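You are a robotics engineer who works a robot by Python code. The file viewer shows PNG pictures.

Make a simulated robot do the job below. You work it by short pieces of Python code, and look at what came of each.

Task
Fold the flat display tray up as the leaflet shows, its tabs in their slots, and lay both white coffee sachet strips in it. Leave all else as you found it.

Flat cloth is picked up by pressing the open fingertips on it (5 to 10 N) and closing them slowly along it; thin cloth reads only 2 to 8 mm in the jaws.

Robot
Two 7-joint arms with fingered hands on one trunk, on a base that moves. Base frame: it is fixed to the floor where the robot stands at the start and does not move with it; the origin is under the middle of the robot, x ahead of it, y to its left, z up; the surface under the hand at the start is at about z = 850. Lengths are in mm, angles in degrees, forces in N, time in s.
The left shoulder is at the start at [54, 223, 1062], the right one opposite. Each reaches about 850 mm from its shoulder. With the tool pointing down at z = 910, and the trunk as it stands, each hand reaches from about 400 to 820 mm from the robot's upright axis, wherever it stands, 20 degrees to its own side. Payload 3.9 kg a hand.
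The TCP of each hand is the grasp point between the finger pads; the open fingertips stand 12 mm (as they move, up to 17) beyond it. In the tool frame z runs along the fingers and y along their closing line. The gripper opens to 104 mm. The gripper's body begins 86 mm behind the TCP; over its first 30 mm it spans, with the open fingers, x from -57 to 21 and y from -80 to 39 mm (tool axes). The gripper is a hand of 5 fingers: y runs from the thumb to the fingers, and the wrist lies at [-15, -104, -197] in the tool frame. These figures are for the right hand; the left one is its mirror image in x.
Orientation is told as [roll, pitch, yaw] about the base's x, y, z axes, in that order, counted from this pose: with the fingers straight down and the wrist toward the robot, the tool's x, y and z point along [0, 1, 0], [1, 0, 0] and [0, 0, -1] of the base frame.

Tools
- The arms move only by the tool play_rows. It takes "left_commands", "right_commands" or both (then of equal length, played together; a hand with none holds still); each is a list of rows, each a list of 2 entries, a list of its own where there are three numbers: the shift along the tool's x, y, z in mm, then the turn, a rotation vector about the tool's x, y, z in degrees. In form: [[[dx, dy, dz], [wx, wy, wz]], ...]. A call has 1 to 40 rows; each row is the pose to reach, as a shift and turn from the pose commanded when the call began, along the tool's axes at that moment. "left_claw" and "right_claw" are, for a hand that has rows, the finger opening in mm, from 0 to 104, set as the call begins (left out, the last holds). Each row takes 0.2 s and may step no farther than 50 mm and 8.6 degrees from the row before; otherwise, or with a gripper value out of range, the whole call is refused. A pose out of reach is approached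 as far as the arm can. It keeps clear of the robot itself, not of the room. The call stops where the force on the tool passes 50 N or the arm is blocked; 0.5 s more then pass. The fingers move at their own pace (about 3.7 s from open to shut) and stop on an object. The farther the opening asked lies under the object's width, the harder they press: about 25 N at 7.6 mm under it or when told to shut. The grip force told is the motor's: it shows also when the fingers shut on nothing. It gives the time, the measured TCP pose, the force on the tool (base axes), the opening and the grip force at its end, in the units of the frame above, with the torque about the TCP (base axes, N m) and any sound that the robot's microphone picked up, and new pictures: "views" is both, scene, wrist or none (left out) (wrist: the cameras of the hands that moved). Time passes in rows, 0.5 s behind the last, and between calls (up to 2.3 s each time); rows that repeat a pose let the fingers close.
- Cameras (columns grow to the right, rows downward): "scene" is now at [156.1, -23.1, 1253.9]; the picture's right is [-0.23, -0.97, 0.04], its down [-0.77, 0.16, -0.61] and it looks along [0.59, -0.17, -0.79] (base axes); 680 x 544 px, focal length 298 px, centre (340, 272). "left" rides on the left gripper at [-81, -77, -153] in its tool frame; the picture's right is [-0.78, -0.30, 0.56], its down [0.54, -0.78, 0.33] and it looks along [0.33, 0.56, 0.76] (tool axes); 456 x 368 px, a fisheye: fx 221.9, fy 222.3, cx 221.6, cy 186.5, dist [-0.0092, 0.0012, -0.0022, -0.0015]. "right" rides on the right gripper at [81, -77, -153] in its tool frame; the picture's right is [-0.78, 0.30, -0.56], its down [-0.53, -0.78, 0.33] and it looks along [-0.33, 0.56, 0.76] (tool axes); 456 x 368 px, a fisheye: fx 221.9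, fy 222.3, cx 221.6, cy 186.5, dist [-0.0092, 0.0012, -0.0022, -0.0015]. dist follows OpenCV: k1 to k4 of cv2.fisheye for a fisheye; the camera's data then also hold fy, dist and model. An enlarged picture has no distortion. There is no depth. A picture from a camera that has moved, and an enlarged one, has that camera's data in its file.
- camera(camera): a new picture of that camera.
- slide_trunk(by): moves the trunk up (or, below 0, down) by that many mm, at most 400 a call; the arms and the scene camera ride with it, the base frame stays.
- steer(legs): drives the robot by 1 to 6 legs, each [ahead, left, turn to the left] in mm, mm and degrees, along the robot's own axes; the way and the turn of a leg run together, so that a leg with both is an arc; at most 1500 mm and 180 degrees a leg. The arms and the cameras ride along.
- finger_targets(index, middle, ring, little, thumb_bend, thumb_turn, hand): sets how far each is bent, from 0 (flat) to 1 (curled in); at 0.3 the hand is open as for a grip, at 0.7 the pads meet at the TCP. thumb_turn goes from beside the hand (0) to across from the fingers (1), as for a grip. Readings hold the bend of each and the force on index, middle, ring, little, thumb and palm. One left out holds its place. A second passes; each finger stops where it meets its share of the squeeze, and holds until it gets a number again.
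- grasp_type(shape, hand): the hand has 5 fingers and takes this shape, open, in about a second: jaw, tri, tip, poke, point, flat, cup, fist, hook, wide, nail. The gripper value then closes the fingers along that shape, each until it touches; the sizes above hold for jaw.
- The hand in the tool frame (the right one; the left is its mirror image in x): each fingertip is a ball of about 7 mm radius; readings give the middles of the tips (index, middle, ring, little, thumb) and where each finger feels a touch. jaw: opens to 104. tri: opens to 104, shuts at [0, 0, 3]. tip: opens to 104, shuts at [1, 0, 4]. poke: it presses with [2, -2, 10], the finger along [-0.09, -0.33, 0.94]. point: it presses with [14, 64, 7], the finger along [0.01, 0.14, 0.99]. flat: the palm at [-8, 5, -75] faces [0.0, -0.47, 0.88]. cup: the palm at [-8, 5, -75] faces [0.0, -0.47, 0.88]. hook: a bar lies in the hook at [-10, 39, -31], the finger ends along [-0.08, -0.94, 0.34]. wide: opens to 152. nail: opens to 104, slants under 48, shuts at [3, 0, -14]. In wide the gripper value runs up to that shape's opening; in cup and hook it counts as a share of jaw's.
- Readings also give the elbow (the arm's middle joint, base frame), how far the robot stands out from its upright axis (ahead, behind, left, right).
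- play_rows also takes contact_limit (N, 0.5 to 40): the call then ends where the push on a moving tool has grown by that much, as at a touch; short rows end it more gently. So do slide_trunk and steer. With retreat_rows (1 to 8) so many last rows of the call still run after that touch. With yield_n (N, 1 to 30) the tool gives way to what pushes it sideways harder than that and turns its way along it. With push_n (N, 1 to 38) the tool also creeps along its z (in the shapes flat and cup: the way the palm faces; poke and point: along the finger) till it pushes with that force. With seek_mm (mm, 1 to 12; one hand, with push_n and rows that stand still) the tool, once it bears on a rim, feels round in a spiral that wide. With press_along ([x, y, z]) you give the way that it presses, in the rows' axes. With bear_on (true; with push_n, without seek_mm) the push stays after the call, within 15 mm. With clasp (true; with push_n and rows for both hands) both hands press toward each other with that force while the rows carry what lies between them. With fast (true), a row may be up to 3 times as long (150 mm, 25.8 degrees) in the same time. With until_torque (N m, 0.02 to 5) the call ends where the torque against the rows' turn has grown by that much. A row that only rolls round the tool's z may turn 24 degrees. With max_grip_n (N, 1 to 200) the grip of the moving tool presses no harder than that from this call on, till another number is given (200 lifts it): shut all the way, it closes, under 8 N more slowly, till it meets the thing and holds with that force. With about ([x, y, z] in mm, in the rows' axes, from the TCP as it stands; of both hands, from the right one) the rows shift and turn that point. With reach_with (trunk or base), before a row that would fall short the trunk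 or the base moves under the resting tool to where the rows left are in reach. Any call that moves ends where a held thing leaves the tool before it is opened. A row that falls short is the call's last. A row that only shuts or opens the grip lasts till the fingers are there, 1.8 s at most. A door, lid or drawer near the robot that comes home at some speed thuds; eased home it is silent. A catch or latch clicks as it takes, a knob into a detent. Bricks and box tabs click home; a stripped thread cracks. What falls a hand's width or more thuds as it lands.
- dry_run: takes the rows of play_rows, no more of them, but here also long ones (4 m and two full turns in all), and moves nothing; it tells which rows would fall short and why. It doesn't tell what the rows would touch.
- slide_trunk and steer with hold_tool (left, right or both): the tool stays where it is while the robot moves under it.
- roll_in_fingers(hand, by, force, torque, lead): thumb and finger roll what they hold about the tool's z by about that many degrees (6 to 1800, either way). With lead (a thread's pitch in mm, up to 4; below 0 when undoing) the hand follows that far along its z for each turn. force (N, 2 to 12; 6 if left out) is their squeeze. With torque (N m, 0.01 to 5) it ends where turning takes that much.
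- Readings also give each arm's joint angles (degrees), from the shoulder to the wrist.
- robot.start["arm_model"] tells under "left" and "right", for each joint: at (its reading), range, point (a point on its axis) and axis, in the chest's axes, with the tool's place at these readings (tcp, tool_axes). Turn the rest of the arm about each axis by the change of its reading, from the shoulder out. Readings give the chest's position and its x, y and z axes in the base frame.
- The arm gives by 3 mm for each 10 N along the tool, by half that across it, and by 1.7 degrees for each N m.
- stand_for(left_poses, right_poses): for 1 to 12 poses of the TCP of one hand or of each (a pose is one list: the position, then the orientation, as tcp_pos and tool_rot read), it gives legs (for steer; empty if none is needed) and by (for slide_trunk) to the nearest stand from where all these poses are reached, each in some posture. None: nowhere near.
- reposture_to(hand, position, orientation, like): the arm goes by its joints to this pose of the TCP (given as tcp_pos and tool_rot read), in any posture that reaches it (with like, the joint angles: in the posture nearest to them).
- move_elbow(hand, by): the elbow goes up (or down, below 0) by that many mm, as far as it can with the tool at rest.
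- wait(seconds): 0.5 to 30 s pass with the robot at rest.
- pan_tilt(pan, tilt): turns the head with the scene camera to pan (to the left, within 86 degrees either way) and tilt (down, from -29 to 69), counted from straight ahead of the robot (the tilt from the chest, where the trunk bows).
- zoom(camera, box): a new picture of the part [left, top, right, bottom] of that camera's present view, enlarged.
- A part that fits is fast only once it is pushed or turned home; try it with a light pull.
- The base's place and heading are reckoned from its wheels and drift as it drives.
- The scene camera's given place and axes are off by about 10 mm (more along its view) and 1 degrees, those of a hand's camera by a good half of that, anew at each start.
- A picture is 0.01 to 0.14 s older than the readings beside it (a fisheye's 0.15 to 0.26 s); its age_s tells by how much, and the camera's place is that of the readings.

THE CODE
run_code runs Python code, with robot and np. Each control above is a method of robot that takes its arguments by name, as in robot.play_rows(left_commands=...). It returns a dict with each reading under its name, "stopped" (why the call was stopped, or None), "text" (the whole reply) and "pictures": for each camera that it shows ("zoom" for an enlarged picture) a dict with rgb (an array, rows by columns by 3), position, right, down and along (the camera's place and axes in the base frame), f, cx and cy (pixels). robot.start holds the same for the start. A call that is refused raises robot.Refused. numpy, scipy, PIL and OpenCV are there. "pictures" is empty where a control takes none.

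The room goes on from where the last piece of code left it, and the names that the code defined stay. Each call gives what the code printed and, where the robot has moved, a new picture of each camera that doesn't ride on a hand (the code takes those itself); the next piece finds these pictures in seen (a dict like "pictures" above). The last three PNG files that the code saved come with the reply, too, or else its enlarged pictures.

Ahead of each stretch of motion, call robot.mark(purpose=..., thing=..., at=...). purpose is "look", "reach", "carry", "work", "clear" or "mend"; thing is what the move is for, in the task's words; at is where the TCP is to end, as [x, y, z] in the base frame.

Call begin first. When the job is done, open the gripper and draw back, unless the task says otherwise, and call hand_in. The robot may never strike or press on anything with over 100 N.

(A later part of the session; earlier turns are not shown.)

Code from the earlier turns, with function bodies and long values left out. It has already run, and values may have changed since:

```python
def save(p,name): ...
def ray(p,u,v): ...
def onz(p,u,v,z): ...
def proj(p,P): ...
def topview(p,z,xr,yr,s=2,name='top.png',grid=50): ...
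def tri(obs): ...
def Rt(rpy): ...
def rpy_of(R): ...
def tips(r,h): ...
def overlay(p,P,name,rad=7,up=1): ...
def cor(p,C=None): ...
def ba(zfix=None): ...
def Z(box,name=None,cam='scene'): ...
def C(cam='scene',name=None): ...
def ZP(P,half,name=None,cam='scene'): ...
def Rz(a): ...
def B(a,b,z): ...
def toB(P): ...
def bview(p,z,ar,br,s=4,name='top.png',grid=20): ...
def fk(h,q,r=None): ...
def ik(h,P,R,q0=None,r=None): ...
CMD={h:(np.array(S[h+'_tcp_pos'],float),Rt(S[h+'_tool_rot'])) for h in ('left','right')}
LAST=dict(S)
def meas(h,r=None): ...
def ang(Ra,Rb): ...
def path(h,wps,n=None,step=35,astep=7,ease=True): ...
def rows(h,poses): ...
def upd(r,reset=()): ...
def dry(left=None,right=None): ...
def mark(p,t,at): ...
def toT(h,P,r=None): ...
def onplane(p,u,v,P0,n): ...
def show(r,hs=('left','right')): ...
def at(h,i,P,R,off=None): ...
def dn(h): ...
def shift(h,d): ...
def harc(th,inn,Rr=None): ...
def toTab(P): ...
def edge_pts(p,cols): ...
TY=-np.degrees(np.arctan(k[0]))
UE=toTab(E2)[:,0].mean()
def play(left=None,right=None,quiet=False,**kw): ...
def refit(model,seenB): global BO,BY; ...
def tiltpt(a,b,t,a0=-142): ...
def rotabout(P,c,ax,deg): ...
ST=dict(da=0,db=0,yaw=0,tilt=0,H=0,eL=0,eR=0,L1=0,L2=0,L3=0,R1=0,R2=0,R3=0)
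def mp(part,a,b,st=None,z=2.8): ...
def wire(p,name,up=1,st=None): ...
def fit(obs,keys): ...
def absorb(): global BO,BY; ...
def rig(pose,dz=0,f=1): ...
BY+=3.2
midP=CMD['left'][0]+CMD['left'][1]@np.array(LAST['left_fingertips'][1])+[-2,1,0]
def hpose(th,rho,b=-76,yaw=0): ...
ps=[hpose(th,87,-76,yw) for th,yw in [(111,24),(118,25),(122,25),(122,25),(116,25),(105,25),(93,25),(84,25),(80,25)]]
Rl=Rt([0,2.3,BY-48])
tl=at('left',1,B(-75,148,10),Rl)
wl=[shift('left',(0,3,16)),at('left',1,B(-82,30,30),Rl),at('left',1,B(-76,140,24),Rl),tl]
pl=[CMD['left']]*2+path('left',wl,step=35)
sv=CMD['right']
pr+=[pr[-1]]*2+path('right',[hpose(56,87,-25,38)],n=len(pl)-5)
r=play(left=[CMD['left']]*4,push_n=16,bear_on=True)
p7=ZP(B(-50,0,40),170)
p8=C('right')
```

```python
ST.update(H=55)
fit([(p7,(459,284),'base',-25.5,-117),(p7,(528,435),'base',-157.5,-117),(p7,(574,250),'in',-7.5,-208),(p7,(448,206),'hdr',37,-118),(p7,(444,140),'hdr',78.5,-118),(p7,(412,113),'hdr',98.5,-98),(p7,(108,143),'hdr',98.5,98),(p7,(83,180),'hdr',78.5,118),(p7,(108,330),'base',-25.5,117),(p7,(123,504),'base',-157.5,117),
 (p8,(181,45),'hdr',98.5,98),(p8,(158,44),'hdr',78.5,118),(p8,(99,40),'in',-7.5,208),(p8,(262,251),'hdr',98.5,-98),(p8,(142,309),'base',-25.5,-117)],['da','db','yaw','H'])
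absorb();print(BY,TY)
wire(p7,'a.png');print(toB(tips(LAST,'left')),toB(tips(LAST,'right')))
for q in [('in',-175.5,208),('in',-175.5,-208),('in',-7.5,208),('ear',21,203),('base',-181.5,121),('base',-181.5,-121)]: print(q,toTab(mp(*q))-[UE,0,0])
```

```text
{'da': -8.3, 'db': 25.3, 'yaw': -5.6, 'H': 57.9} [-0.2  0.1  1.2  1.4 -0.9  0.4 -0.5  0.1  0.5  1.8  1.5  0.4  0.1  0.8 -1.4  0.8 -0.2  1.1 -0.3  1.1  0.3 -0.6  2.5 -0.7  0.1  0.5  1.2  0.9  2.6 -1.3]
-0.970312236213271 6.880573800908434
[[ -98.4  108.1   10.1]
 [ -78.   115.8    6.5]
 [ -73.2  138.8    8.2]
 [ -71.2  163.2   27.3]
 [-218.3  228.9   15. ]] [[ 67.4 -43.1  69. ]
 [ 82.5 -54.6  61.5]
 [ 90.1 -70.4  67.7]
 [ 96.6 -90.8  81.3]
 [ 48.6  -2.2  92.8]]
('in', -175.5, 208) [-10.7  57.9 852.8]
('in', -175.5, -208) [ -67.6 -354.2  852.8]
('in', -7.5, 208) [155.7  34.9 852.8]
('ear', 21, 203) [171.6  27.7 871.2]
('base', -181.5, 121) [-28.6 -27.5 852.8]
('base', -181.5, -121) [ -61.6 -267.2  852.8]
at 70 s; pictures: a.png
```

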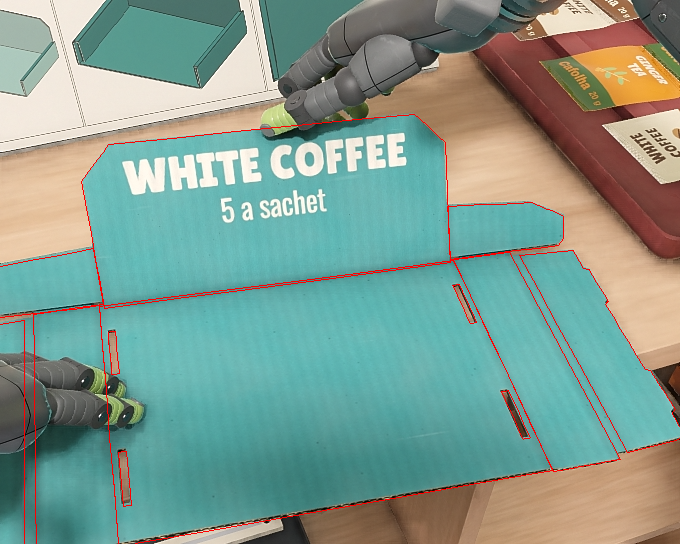

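```python
ps=path('right',[at('right',0,B(62,-15,77),Rt([0,0,BY+44])),hpose(66,88,15,44)],n=3,ease=False)
ps+=[hpose(th,rho,15,44) for th,rho in [(78,87),(90,87),(102,87),(114,87),(126,87),(137,88),(147,88),(155,89),(161,89),(164,89),(164,89),(164,89)]]
mark('work','display tray header',ps[-1][0])
r=play(right=ps);print(toB(tips(r,'right')))
ST.update(H=164)
p7=ZP(B(-50,0,40),170);wire(p7,'a.png')
p8=C('right');wire(p8,'b.png',2)
```

```text
SHORT right [ 8.3 -0.  17.8]
t 73.9 stopped None {'left_mean force': [-4.94, -0.1, 16.06], 'left_still pressing with': 16, 'left_touch': [None, [11.0, 93.4, -5.1], None, None, None], 'right_mean force': [15.83, -1.96, 26.74], 'right_touch': [[11.0, 28.1, -13.8], None, None, None, None]}
  left B [-156.9  171.3   -1.9] rot [0.6, -0.2, -43.6] err [-1.6 -0.5  3.5] F [-3.1, -0.4, 16.0] gap 154.5 ff [0.1, 16.2, 0.0, 0.1, 0.1, 0.0] idx [-99.7 106.5  11.5] th [-219.   227.9   14. ]
  right B [-95.1 -13.9  34.7] rot [0.4, -2.4, 42.0] err [0. 0. 0.] F [15.7, -1.6, 28.7] gap 39.3 ff [32.2, 0.2, 0.0, 0.0, 0.0, 0.1] idx [-76.9  13.4  56.3] th [-95.3  54.6  77.9]
[[-76.9  13.4  56.3]
 [-61.9   3.8  45.9]
 [-54.1 -13.4  51.8]
 [-48.3 -34.4  64.8]
 [-95.3  54.6  77.9]]
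at 74 s; pictures: scene, a.png, b.png
```

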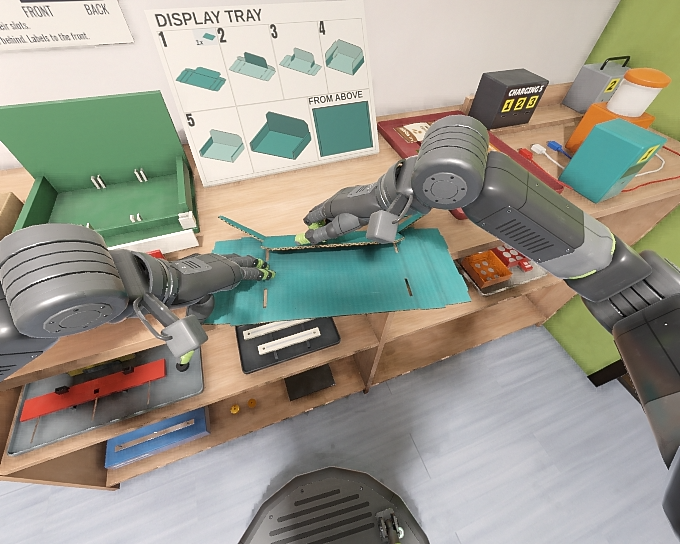

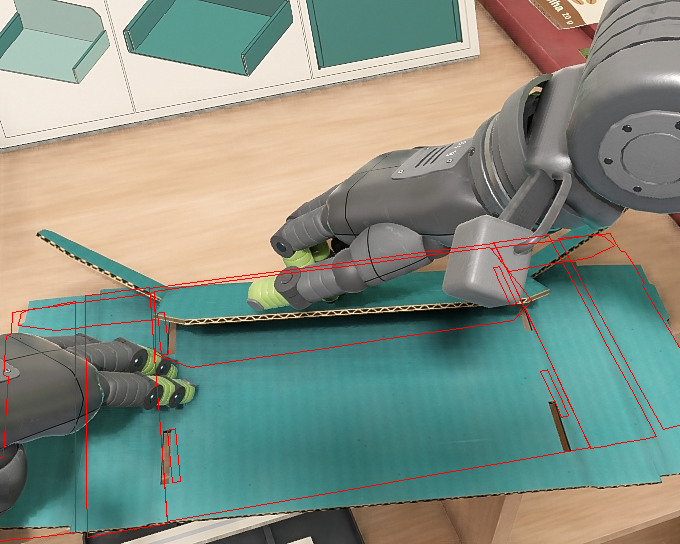

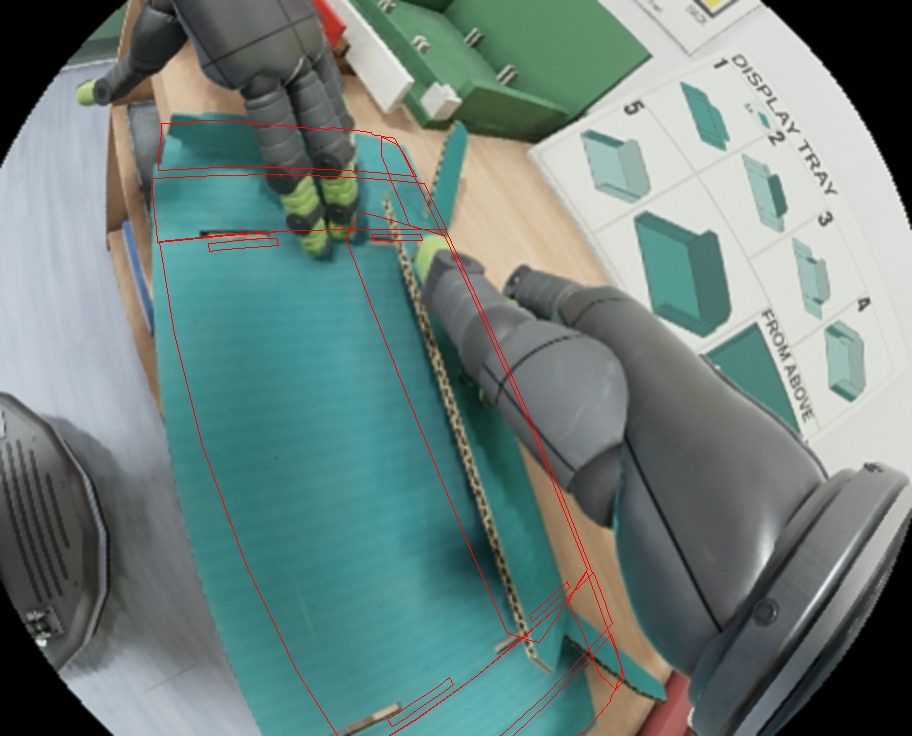

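```python
ST.update(H=140,eL=-30,eR=-30)
fit([(p7,(571,450),'base',-157.5,-117),(p7,(636,265),'in',-7.5,-208),(p7,(162,430),'base',-121,117),(p7,(29,301),'in',-7.5,208),(p7,(186,327),'hdr',98.5,98),(p7,(530,305),'hdr',98.5,-98),(p7,(38,236),'ear',21,203),
 (p8,(86,57),'in',-175.5,208),(p8,(199,352),'base',-121,-112.5),(p8,(264,329),'hdr',98.5,-98),(p8,(331,349),'ear',21,-203),(p8,(227,61),'ear',21,203)],['da','db','yaw','H','eL','eR'])
absorb();print(BY,TY)
wire(p7,'a.png');print(toB(tips(LAST,'left')),toB(tips(LAST,'right')))
for q in [('in',-175.5,208),('in',-175.5,-208),('in',-7.5,208),('ear',21,203),('base',-181.5,121),('base',-181.5,-121),('base',-70,0)]: print(q,toTab(mp(*q))-[UE,0,0])
ZP(B(-15,130,15),40,'b.png');ZP(B(-15,-130,15),40,'c.png',cam='right')
```

```text
{'da': -14.4, 'db': -9.5, 'yaw': -5.9, 'H': 147.9, 'eL': -30.1, 'eR': -30.0} [ 0.9  1.3  3.2  0.3  0.7  1.6 -0.4  1.1 -0.5  0.5 -1.6  0.4 -2.   1.8  0.8  0.5  2.5 -2.   0.6 -1.4  0.8  1.1  2.6 -0. ]
-6.886238196401433 6.880573800908434
[[ -96.7  106.6   11.5]
 [ -77.6  117.2    6.3]
 [ -74.8  139.7   11. ]
 [ -75.2  164.1   28.6]
 [-227.9  215.1   14. ]] [[-64.5  16.3  56.3]
 [-48.6   8.3  45.9]
 [-39.1  -8.   51.8]
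 [-31.1 -28.3  64.8]
 [-87.   55.4  77.9]]
('in', -175.5, 208) [ -1.9  64.2 852.8]
('in', -175.5, -208) [-100.9 -339.8  852.8]
('in', -7.5, 208) [161.3  24.3 852.8]
('ear', 21, 203) [166.2   6.8 898.4]
('base', -181.5, 121) [-28.4 -18.8 852.8]
('base', -181.5, -121) [ -86.  -253.9  852.8]
('base', -70, 0) [  51.1 -162.9  852.8]
at 74 s; pictures: a.png, b.png, c.png
```

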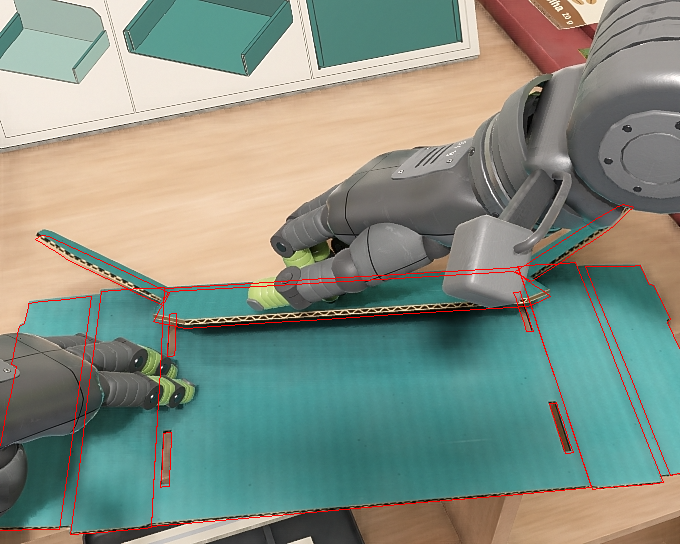

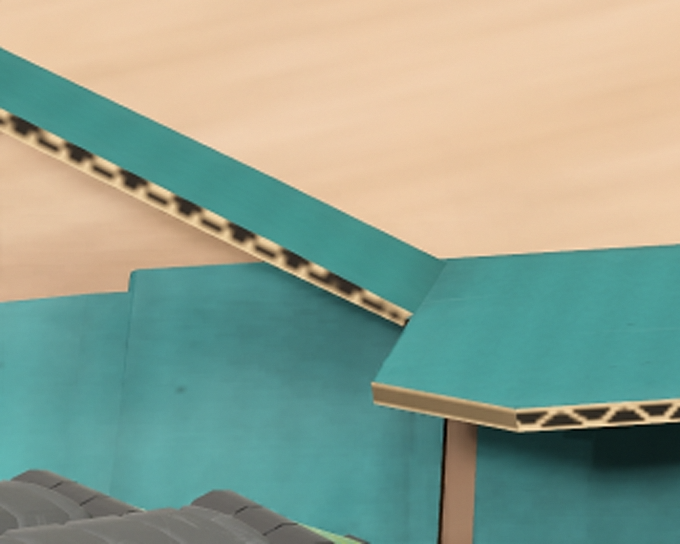

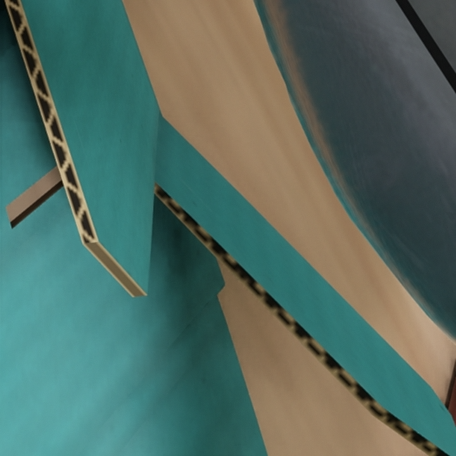

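```python
yw=rpy_of(CMD['right'][1])[2]-BY
CMD['right']=ps[-1]
ps=[hpose(th,rho,17,yw) for th,rho in [(150,83),(143,83),(134,84),(123,85),(112,86),(101,87),(90,88),(80,89),(70,90),(62,91),(58,92)]]
mark('work','display tray header',ps[-1][0])
r=play(right=ps);print(toB(tips(r,'right')))
ST.update(H=75,eL=-8,eR=-8)
p7=ZP(B(-50,0,40),170);wire(p7,'a.png')
p8=C('right');wire(p8,'b.png',2)
```

```text
t 76.6 stopped None {'left_still pressing with': 16, 'left_touch': [None, [10.9, 95.3, -6.0], None, None, None], 'right_touch': [None, None, None, None, [45.4, 53.7, -38.2]]}
  left B [-159.8  166.    -3.3] rot [0.7, -0.1, -43.4] err [-1.   0.3  2.1] F [-1.9, -0.6, 15.6] gap 154.5 ff [0.0, 15.6, 0.3, 0.1, 0.1, 0.1] idx [-96.  107.6   9.9] th [-227.6  215.7   12.7]
  right B [ 37.5 -14.5  55.5] rot [0.0, 0.0, 42.2] err [-1.4 -1.5  0.8] F [-0.2, 0.4, -0.2] gap 39.8 ff [0.0, 0.1, 0.0, 0.1, 0.5, 0.0] idx [54.3 16.2 71.3] th [31.1 54.4 97.1]
[[ 54.3  16.2  71.3]
 [ 68.9   6.6  66. ]
 [ 78.6  -9.   71.5]
 [ 86.8 -28.8  85.1]
 [ 31.1  54.4  97.1]]
at 77 s; pictures: scene, a.png, b.png
```

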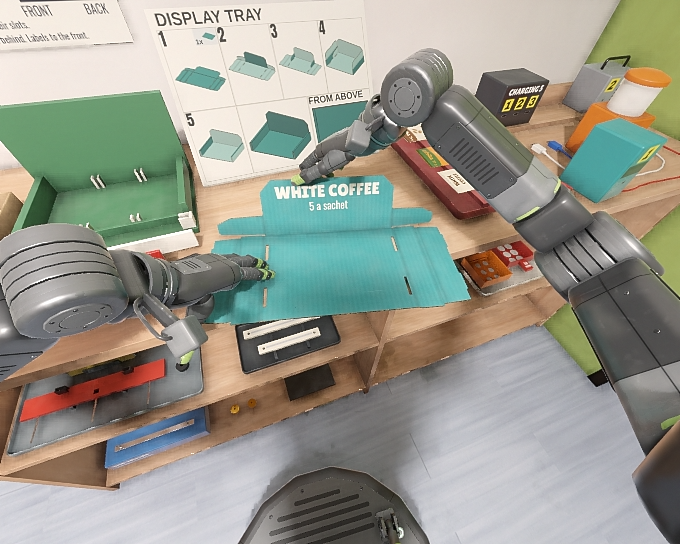

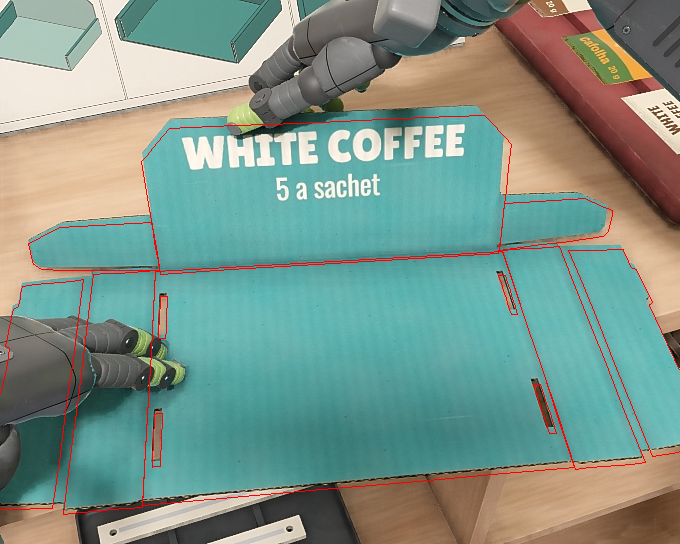

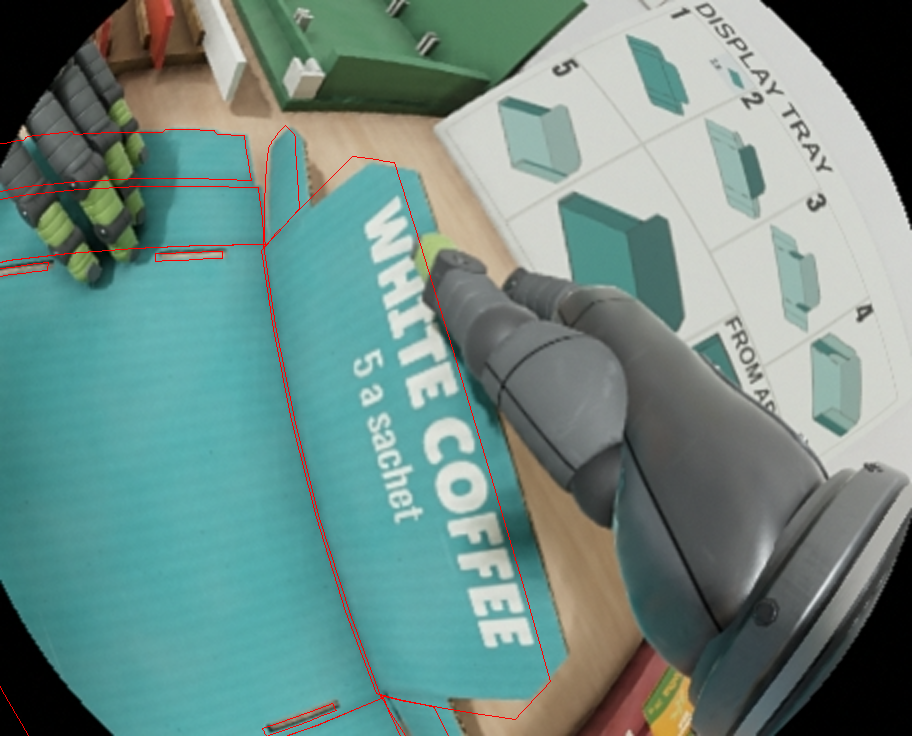

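```python
ST.update(H=70)
fit([(p7,(503,271),'base',-25.5,-117),(p7,(553,427),'base',-157.5,-117),(p7,(622,249),'in',-7.5,-208),(p7,(505,196),'hdr',37,-118),(p7,(477,106),'hdr',98.5,-98),(p7,(170,118),'hdr',98.5,98),(p7,(160,293),'base',-25.5,117),(p7,(153,461),'base',-157.5,117),(p7,(22,283),'in',-7.5,208),(p7,(28,241),'ear',21,203),(p7,(612,207),'ear',21,-203)],['da','db','yaw','H','eL','eR'])
absorb()
RE=Rt([0,12,BY+20])
w=[shift('right',(2,-3,35)),(B(25,-80,118),Rt([0,4,BY+38])),(B(-5,-200,105),RE)]
mark('reach','display tray right ear',w[-1][0])
r=play(right=path('right',w,step=35))
r=upd(robot.grasp_type(shape='point',hand='right'));print(r['right_fingertips']);print(toB(tips(r,'right')))
p7=ZP(B(0,-100,60),140);wire(p7,'a.png')
p8=C('right');wire(p8,'b.png',2)
p9=ZP(B(10,-170,90),120,cam='left');wire(p9,'c.png',2)
```

```text
{'da': 3.4, 'db': -0.2, 'yaw': -0.1, 'H': 68.0, 'eL': -5.7, 'eR': -6.6} [ 0.5  0.3  1.   0.8 -0.4 -2.1 -2.6  0.8  0.8  0.1  0.8  0.6  0.4 -0.2 -0.7  0.1  0.8 -0.8  0.2  0.2 -0.8  1.3]
t 79.6 stopped None {'left_still pressing with': 16, 'left_touch': [None, [10.9, 93.7, -5.1], [31.0, 84.1, -4.6], None, None]}
  left B [-163.1  165.5   -3.3] rot [0.7, -0.2, -43.2] err [-0.8 -0.2  2.1] F [-2.6, -0.3, 16.2] gap 154.6 ff [0.0, 14.1, 2.3, 0.1, 0.0, 0.0] idx [-99.1 107.4  10.1] th [-231.1  214.9   12.6]
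  right B [  -5.4 -200.9  105. ] rot [-0.1, 12.2, 13.0] err [-0.5 -0.9  0. ] F [-0.5, 0.0, 0.3] gap 39.8 ff [0.1, 0.0, 0.0, 0.1, 0.0, 0.0] idx [  26.6 -181.4  113.2] th [  30.6 -135.9  135.6]
[[14.3, 62.5, -0.9], [-9.6, -7.6, -51.7], [-24.6, -11.2, -56.5], [-37.8, -11.6, -62.2], [17.7, 32.9, -26.2]]
[[  47.2 -166.3   92.7]
 [   1.  -208.4  157.3]
 [   3.8 -223.3  162.7]
 [   9.1 -235.4  168.4]
 [  23.9 -171.1  123.7]]
at 81 s; pictures: scene, a.png, b.png, c.png
```

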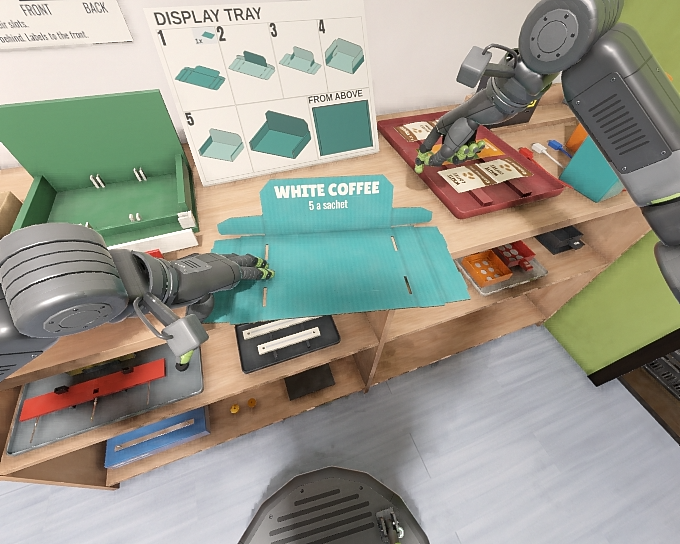

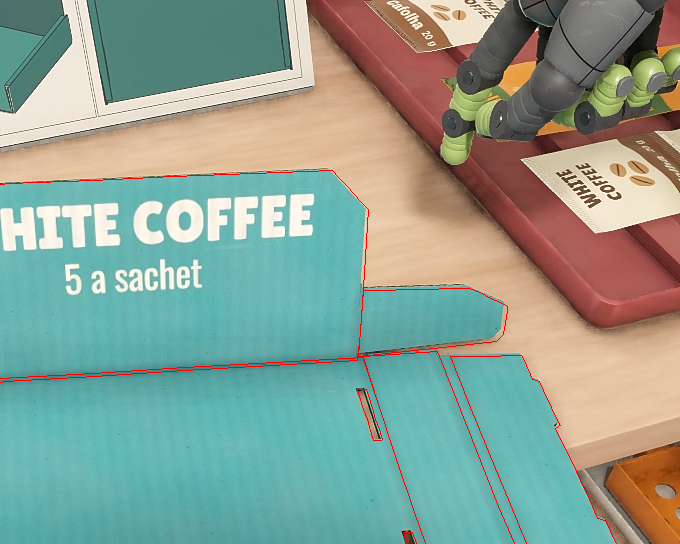

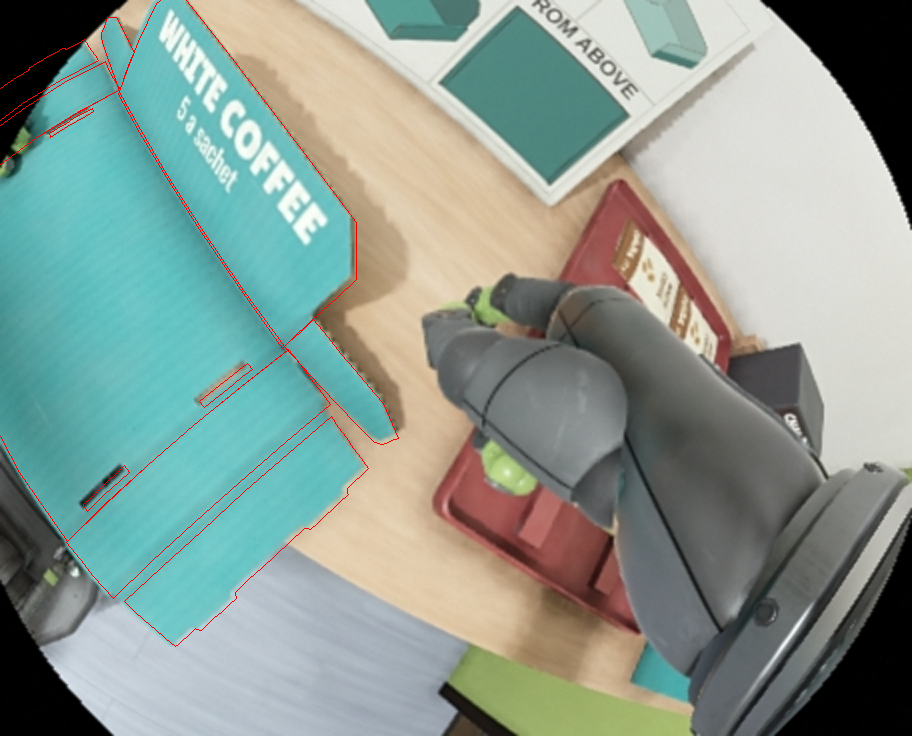

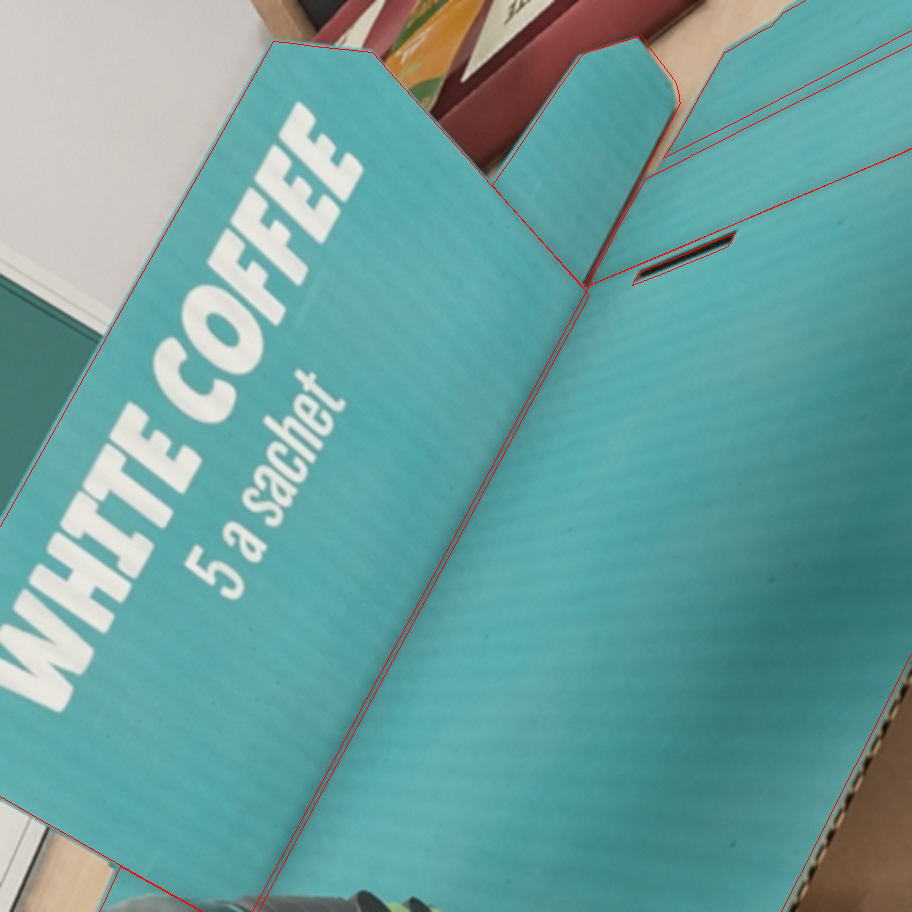

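```python
def earpt(s,e,rho=58,h=22,off=8.5):
    st=dict(ST);st['eL' if s>0 else 'eR']=e
    return mp('ear',h,s*(118+rho),st,z=1.4-off)
ST.update(eL=-4,eR=-4)
w=[at('right',0,earpt(-1,-26)+[0,0,30],RE),at('right',0,earpt(-1,-20)+[0,0,8],RE)]
mark('reach','display tray right ear',w[-1][0])
ps=path('right',w,step=30)
ps+=[at('right',0,earpt(-1,e),RE) for e in (0,18,38,58,78,98,116,132,144,150,150)]
print([toB(earpt(-1,e)) for e in (-20,0,90,150)])
mark('work','display tray right ear',ps[-1][0])
r=play(right=ps)
ST.update(eR=148)
p7=ZP(B(0,-100,40),110);wire(p7,'a.png')
p9=ZP(B(-20,-100,40),90,cam='left');wire(p9,'c.png',2)
```

```text
[array([  33.1, -169.6,   12.8]), array([  15.2, -176. ,   20. ]), array([ -46.5, -126.5,   44.9]), array([-26.4, -72. ,  36.8])]
t 84.7 stopped None {'left_still pressing with': 16, 'left_touch': [None, [10.4, 94.9, -5.7], [30.1, 85.5, -6.1], None, None]}
  left B [-163.2  166.1   -3.7] rot [0.7, -0.2, -43.1] err [-0.8  0.4  1.7] F [-1.2, -0.1, 15.7] gap 154.6 ff [0.1, 14.5, 0.4, 0.1, 0.1, 0.0] idx [-99.  108.1   9.7] th [-231.3  215.3   12.2]
  right B [ -80.7 -105.9   49.3] rot [-0.1, 12.2, 13.0] err [-1.5  0.7  0.4] F [-0.6, -1.5, 0.3] gap 0.0 ff [0.3, 0.1, 0.0, 0.1, 0.0, 0.0] idx [-28.9 -72.4  34.7] th [-53.4 -76.7  69.3]
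at 85 s; pictures: scene, a.png, c.png
```

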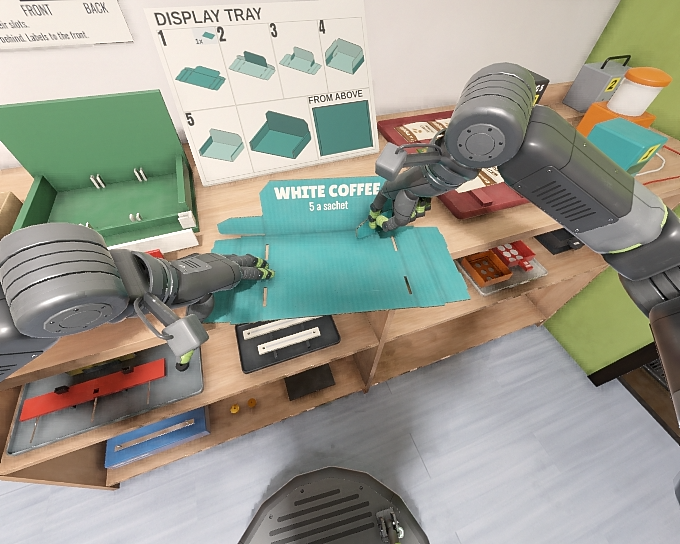

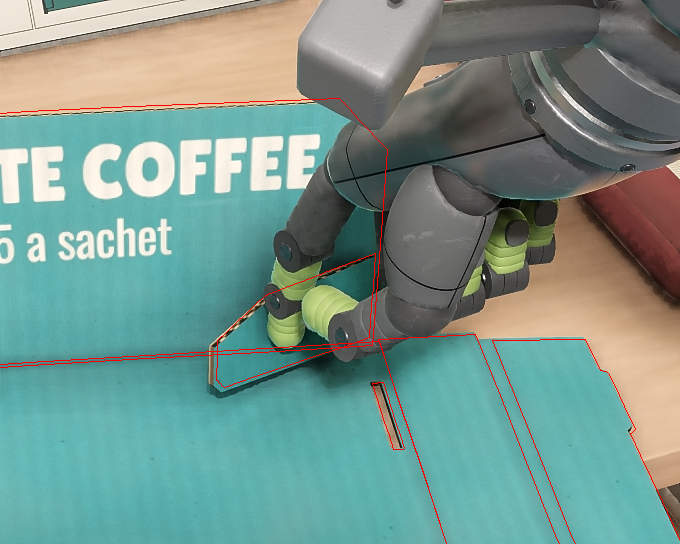

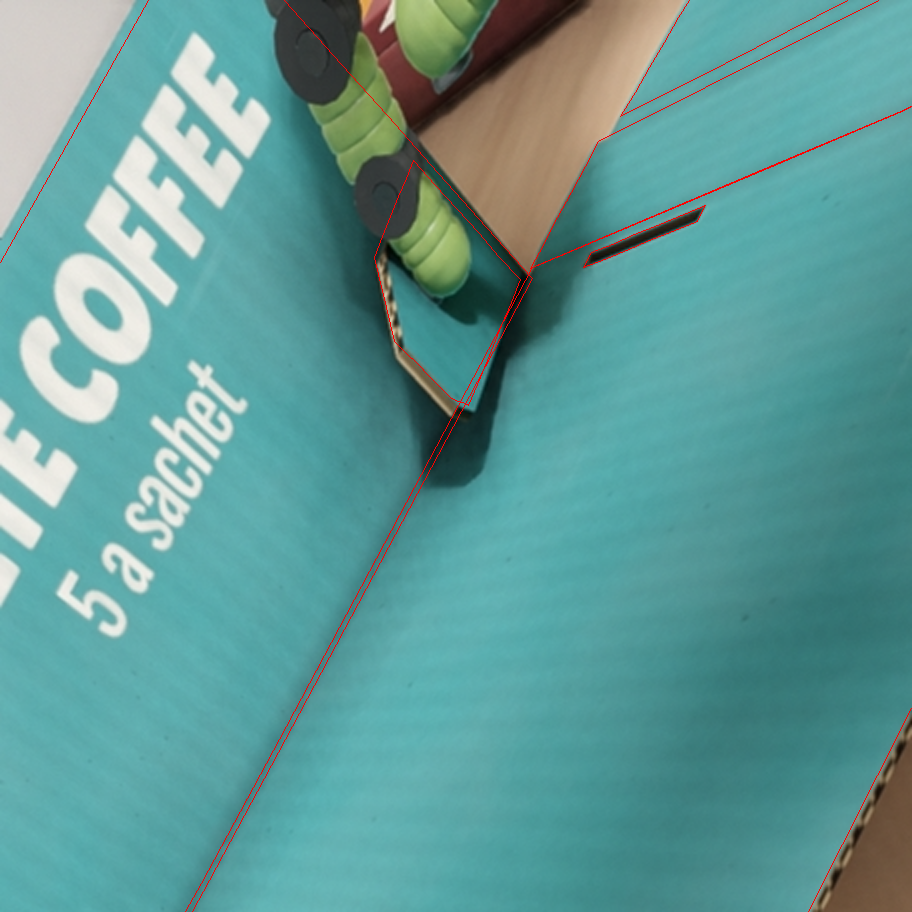

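```python
RP=Rt([0,-10,BY+25])
tg=at('right',0,B(-85,-20,12),RP);print(ik('right',*tg),toTab(B(-85,-20,0))[0]-UE)
ps=[at('right',0,earpt(-1,e),RE) for e in (160,164,164,150)]
sv=CMD['right'];CMD['right']=ps[-1]
ps+=path('right',[at('right',0,B(-70,-65,55),Rt([0,8,BY+21])),at('right',0,B(-92,-30,48),Rt([0,-3,BY+24])),tg],step=22);CMD['right']=sv
mark('work','display tray right ear',tg[0])
r=play(right=ps)
mark('work','display tray (hold the floor down)',tg[0])
r=play(right=[CMD['right']]*4,push_n=8,press_along=dn('right'))
ST.update(eR=80)
p7=ZP(B(-50,0,40),170);wire(p7,'a.png')
p9=ZP(B(-40,-100,40),110,cam='left');wire(p9,'c.png',2)
```

```text
(array([ 56.1,  56.4, -51.4, 141.1,  38.2, -80. ,  54.1]), np.float64(0.003266610428890523)) 35.01520491453789
t 87.7 stopped None {'left_still pressing with': 16, 'left_touch': [None, [10.5, 94.3, -6.3], None, None, None]}
  left B [-163.7  166.7   -4.4] rot [0.7, -0.1, -43.1] err [-1.3  1.1  1. ] F [-1.7, 0.2, 14.3] gap 154.6 ff [0.2, 15.2, 0.1, 0.0, 0.0, 0.0] idx [-100.1  107.5    8.9] th [-231.8  216.    11.6]
  right B [-133.9  -58.9    3.2] rot [-0.1, -9.7, 18.2] err [ 0.7 -0.6  0.5] F [0.4, -0.6, -0.2] gap 0.0 ff [0.0, 0.1, 0.1, 0.1, 0.0, 0.0] idx [-83.9 -20.3  13.5] th [-118.5  -31.6   35. ]
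t 89.0 stopped None {'left_mean force': [-1.34, -0.05, 15.32], 'left_still pressing with': 16, 'left_touch': [None, [9.7, 95.7, -6.1], [28.5, 83.9, -6.7], None, None], 'right_mean force': [-0.78, -0.49, 3.01], 'right_touch': [[13.9, 63.2, 4.5], None, None, None, None]}
  left B [-165.8  166.1   -3.7] rot [0.7, 0.0, -43.1] err [-3.4  0.7  1.7] F [-1.1, 1.5, 16.1] gap 155.3 ff [0.0, 12.9, 3.5, 0.1, 0.1, 0.0] idx [-102.9  107.5   10. ] th [-233.9  215.3   12.5]
  right B [-133.4  -58.3   -4. ] rot [0.0, -10.7, 18.2] err [ 1.3 -0.   1. ] F [-2.0, -0.1, 3.8] gap 0.0 ff [4.6, 0.0, 0.0, 0.1, 0.1, 0.0] idx [-82.8 -19.2   8.8] th [-118.4  -31.2   28.3]
at 89 s; pictures: scene, a.png, c.png
```

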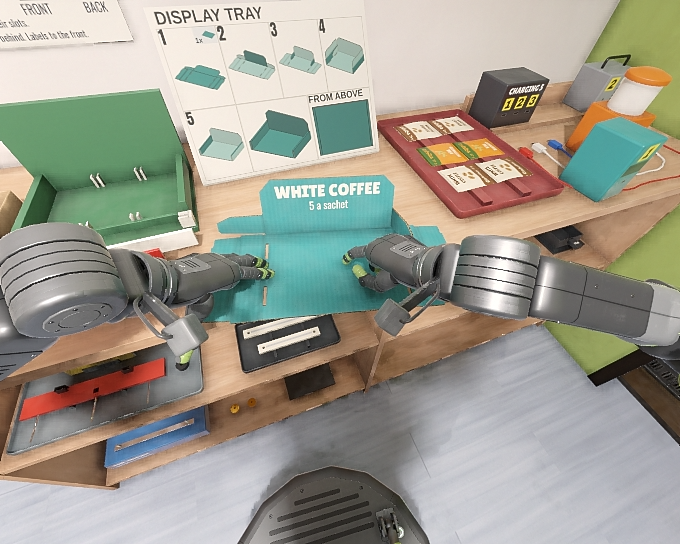

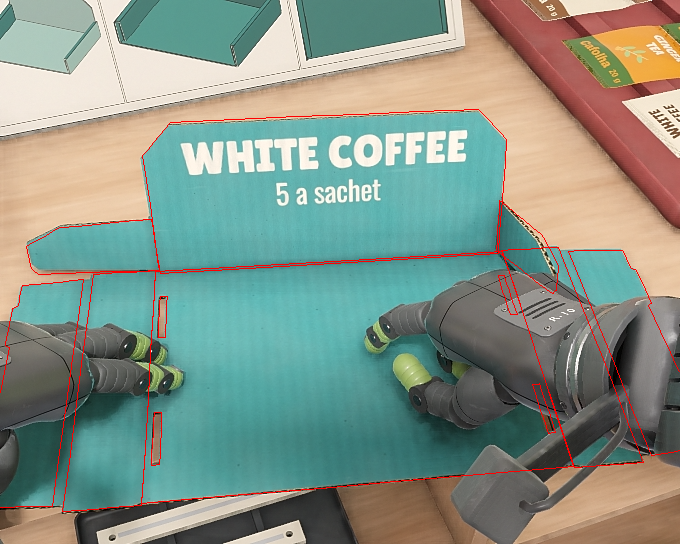

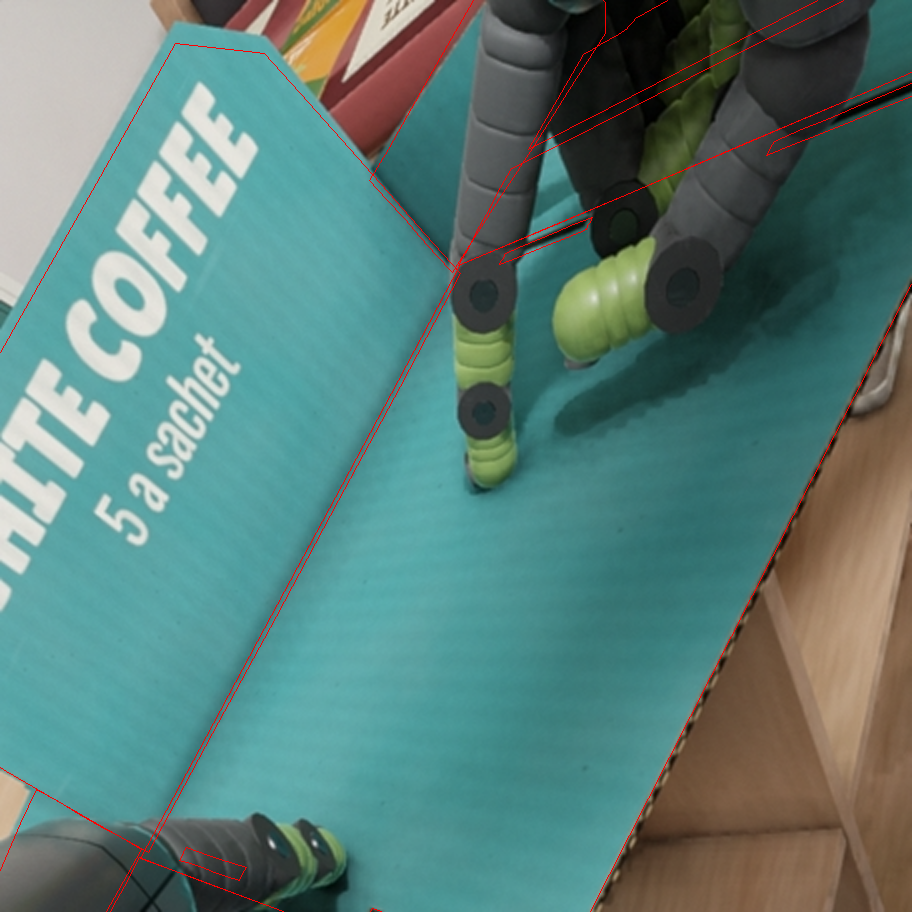

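```python
BOn=Rz(TY)@np.array([UE-42+181.5,-192,850]);Q=Rz(TY+2-BY)
CMD['left']=(np.r_[meas('left')[0][:2],meas('left')[0][2]-1.5],CMD['left'][1])
cB=B(-80,50,0);cN=BOn+Rz(TY)@[-80,50,0]
out={}
for h,i in (('left',1),('right',0)):
    P=tips(LAST,h)[i];d=cN+Q@(P-cB)-P;d[2]=0;print(d)
    out[h]=[CMD[h]]+path(h,[(CMD[h][0]+d,CMD[h][1])],n=6)
mark('mend','display tray (square it to the edge)',out['right'][-1][0])
r=play(**out,push_n=7,press_along=[0,0,1])
BO,BY=BOn,TY;show(r)
p7=ZP(B(-50,0,40),170);wire(p7,'a.png');save(p7,'b.png')
p9=C('left');wire(p9,'c.png',2)
```

```text
[-12.6 -29.5   0. ]
[ 25.4 -29.1   0. ]
t 91.0 stopped None {'left_touch': [None, [11.3, 93.0, -3.5], None, None, None], 'right_touch': [[13.7, 60.9, 4.9], None, None, None, None]}
  left B [-172.2  136.5    0.8] rot [0.5, 0.9, -42.4] err [2.6 1.  2.3] F [1.7, -1.3, 9.3] gap 154.2 ff [0.0, 9.6, 0.0, 0.1, 0.0, 0.1] idx [-108.7   78.8   13.1] th [-240.6  184.8   18.3]
  right B [-106.4  -82.6   -5.4] rot [0.0, -10.7, 18.7] err [-0.6  1.5  1.7] F [-3.1, 2.4, 6.4] gap 95.8 ff [6.4, 0.0, 0.0, 0.0, 0.0, 0.1] idx [-57.4 -43.4   6.1] th [-91.6 -55.4  26.9]
t 91.0 stopped None {'left_touch': [None, [11.3, 93.0, -3.5], None, None, None], 'right_touch': [[13.7, 60.9, 4.9], None, None, None, None]}
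  left B [-151.7  185.2    0.8] rot [0.5, 0.9, -42.4] err [2.6 1.  2.3] F [1.7, -1.3, 9.3] gap 154.2 ff [0.0, 9.6, 0.0, 0.1, 0.0, 0.1] idx [-103.9  114.    13.1] th [-206.6  248.4   18.3]
  right B [-140.2  -43.3   -5.4] rot [0.0, -10.7, 18.7] err [-0.6  1.5  1.7] F [-3.1, 2.4, 6.4] gap 95.8 ff [6.4, 0.0, 0.0, 0.0, 0.0, 0.1] idx [-83.2 -16.9   6.1] th [-119.4  -20.4   26.9]
at 91 s; pictures: scene, a.png, b.png, c.png
```

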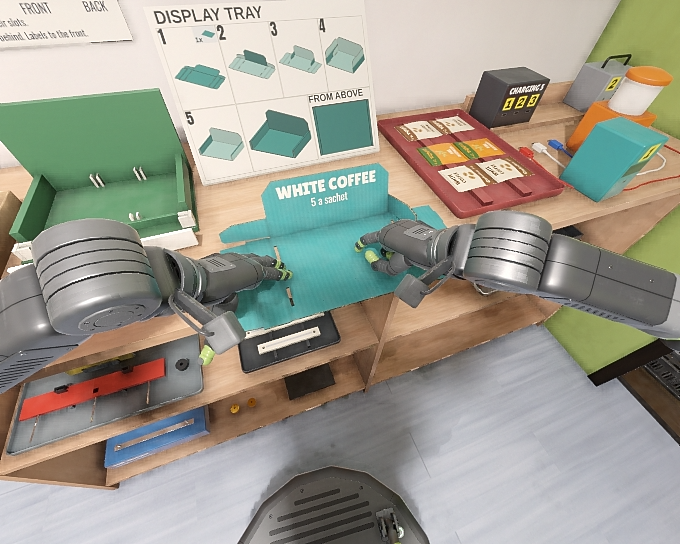

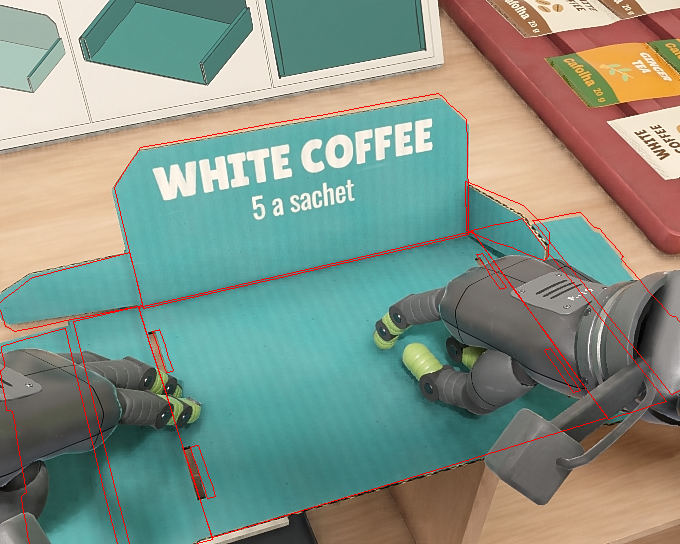

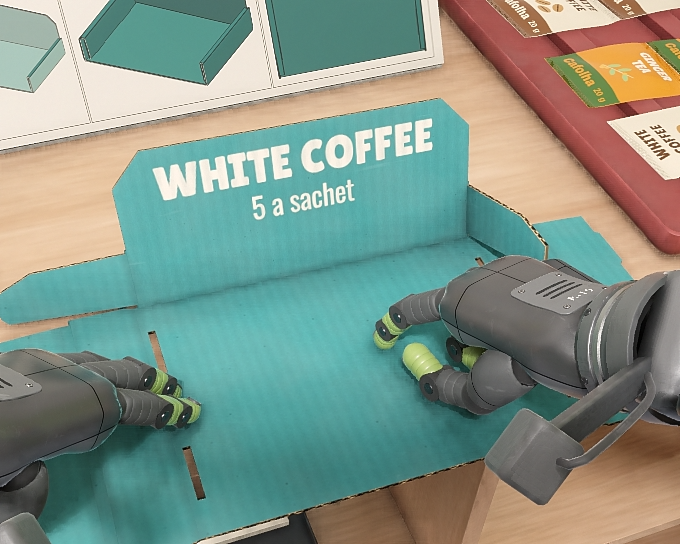

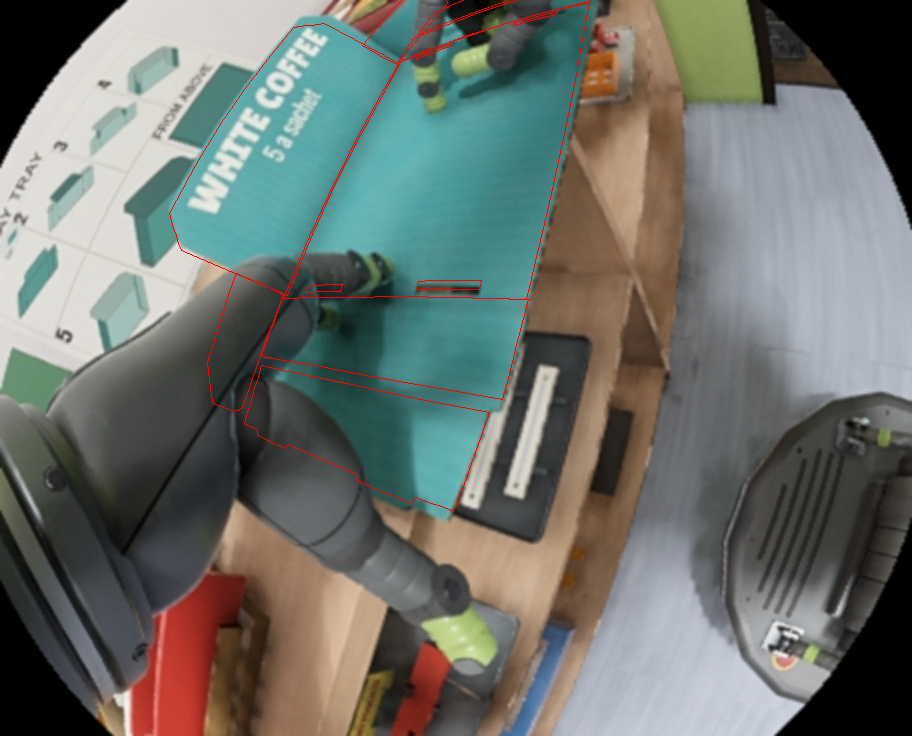

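```python
fit([(p7,(149,333),'base',-25.5,117),(p7,(198,501),'base',-157.5,117),(p7,(582,215),'in',-7.5,-208),(p7,(481,257),'base',-25.5,-117),(p7,(440,98),'hdr',98.5,-98),(p7,(138,151),'hdr',98.5,98),(p7,(68,322),'out',-.5,162.5),(p7,(125,254),'hdr',37,118),(p7,(523,218),'ear',33,-179),(p7,(545,250),'ear',21,-203),(p7,(28,274),'ear',33,179),(p9,(224,260),'in',-175.5,208)],['da','db','yaw','H','eL','eR'])
absorb()
def REl(e): return Rt([0,9,BY-6-20*np.clip(e/120,0,1)])
for e in (-20,60,120,164): print(ik('left',*at('left',0,earpt(1,e),REl(e),off=[-14.3,62.5,-.9])))
mark('work','display tray (hold the floor down)',CMD['right'][0])
r=play(right=[shift('right',(-1,1,0))]*2,push_n=13,press_along=dn('right'),bear_on=True)
w=[shift('left',(0,0,40)),(B(-105,180,95),Rt([0,4,BY-28])),(B(-35,185,105),REl(-20))]
mark('reach','display tray left ear',w[-1][0])
pl=path('left',w,step=35);dry(left=pl)
r=play(left=pl)
r=upd(robot.grasp_type(shape='point',hand='left'));print(r['left_fingertips']);print(toB(tips(r,'left')))
p7=ZP(B(-40,80,40),170);wire(p7,'a.png')
p9=C('left');wire(p9,'c.png',2)
```

```text
{'da': -1.8, 'db': 2.6, 'yaw': -0.8, 'H': 72.5, 'eL': -10.5, 'eR': 81.2} [-0.8 -0.4  0.4 -0.  -1.3  0.9 -0.6 -0.   1.5  0.3  0.2  0.5  0.6 -0.4  1.   0.8 -0.8  0.1  0.2 -1.2  0.3  0.1 -0.4  0.8]
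(array([  76.8,   21.7,  -57.1,  100.7,   45.7, -104.1,   59.5]), np.float64(0.001801242279345817))
(array([  77.1,   23.5,  -55.9,  113.9,   52.1, -108.5,   60.1]), np.float64(0.001679358965317558))
(array([  79.1,   17.3,  -58.2,  108.4,   52.9, -104.4,   53.1]), np.float64(0.001680310051075562))
(array([  80.1,   12.3,  -60. ,   98.4,   50.1, -100.3,   49.7]), np.float64(0.001974870409898912))
t 91.9 stopped None {'left_touch': [None, [8.1, 92.9, -4.1], None, None, None], 'right_still pressing with': 13, 'right_touch': [[13.1, 61.4, 4.0], None, None, None, None]}
  left B [-151.7  179.7    0. ] rot [0.4, 1.1, -42.2] err [3.3 0.2 1.5] F [4.6, 1.0, 9.8] gap 154.3 ff [0.0, 9.9, 0.0, 0.0, 0.0, 0.1] idx [-101.9  108.1   11.2] th [-207.6  242.    17.8]
  right B [-138.3  -46.8   -6.1] rot [0.2, -11.5, 18.6] err [-0.1  1.4  2.6] F [-4.5, -0.5, 10.4] gap 95.8 ff [10.3, 0.0, 0.0, 0.1, 0.1, 0.0] idx [-80.5 -21.    7.1] th [-118.2  -23.9   26.6]
every row is in reach
left fingertips at the last pose, as now bent (base frame): [[615.0, 49.0, 949.0], [621.0, 67.0, 943.0], [612.0, 89.0, 948.0], [600.0, 109.0, 968.0], [448.0, 58.0, 980.0]]
t 95.0 stopped None {'right_still pressing with': 13, 'right_touch': [[14.8, 63.8, 3.2], None, None, None, None]}
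  left B [-34.2 184.  100.9] rot [0.9, 9.6, 0.4] err [ 0.9 -0.9 -4.1] F [0.9, 0.3, 0.1] gap 154.3 ff [0.1, 0.1, 0.1, 0.0, 0.0, 0.0] idx [ 51.6 164.8  99. ] th [-114.   191.5  130.9]
  right B [-137.2  -47.9   -7.3] rot [0.4, -11.8, 18.3] err [1.1 0.5 1.4] F [-1.5, -0.1, 12.2] gap 95.8 ff [12.3, 0.0, 0.1, 0.0, 0.0, 0.1] idx [-79.2 -21.3   6.1] th [-117.2  -25.2   25.6]
[[-13.6, 62.8, -0.8], [9.8, -6.4, -55.6], [25.7, -10.0, -60.2], [37.5, -9.3, -61.2], [-19.4, 31.1, -25.1]]
[[ 26.6 164.7  91.2]
 [-29.8 193.  157.2]
 [-30.9 209.  162.6]
 [-28.9 220.7 163.7]
 [ -1.1 161.3 120.4]]
at 97 s; pictures: scene, a.png, c.png
```

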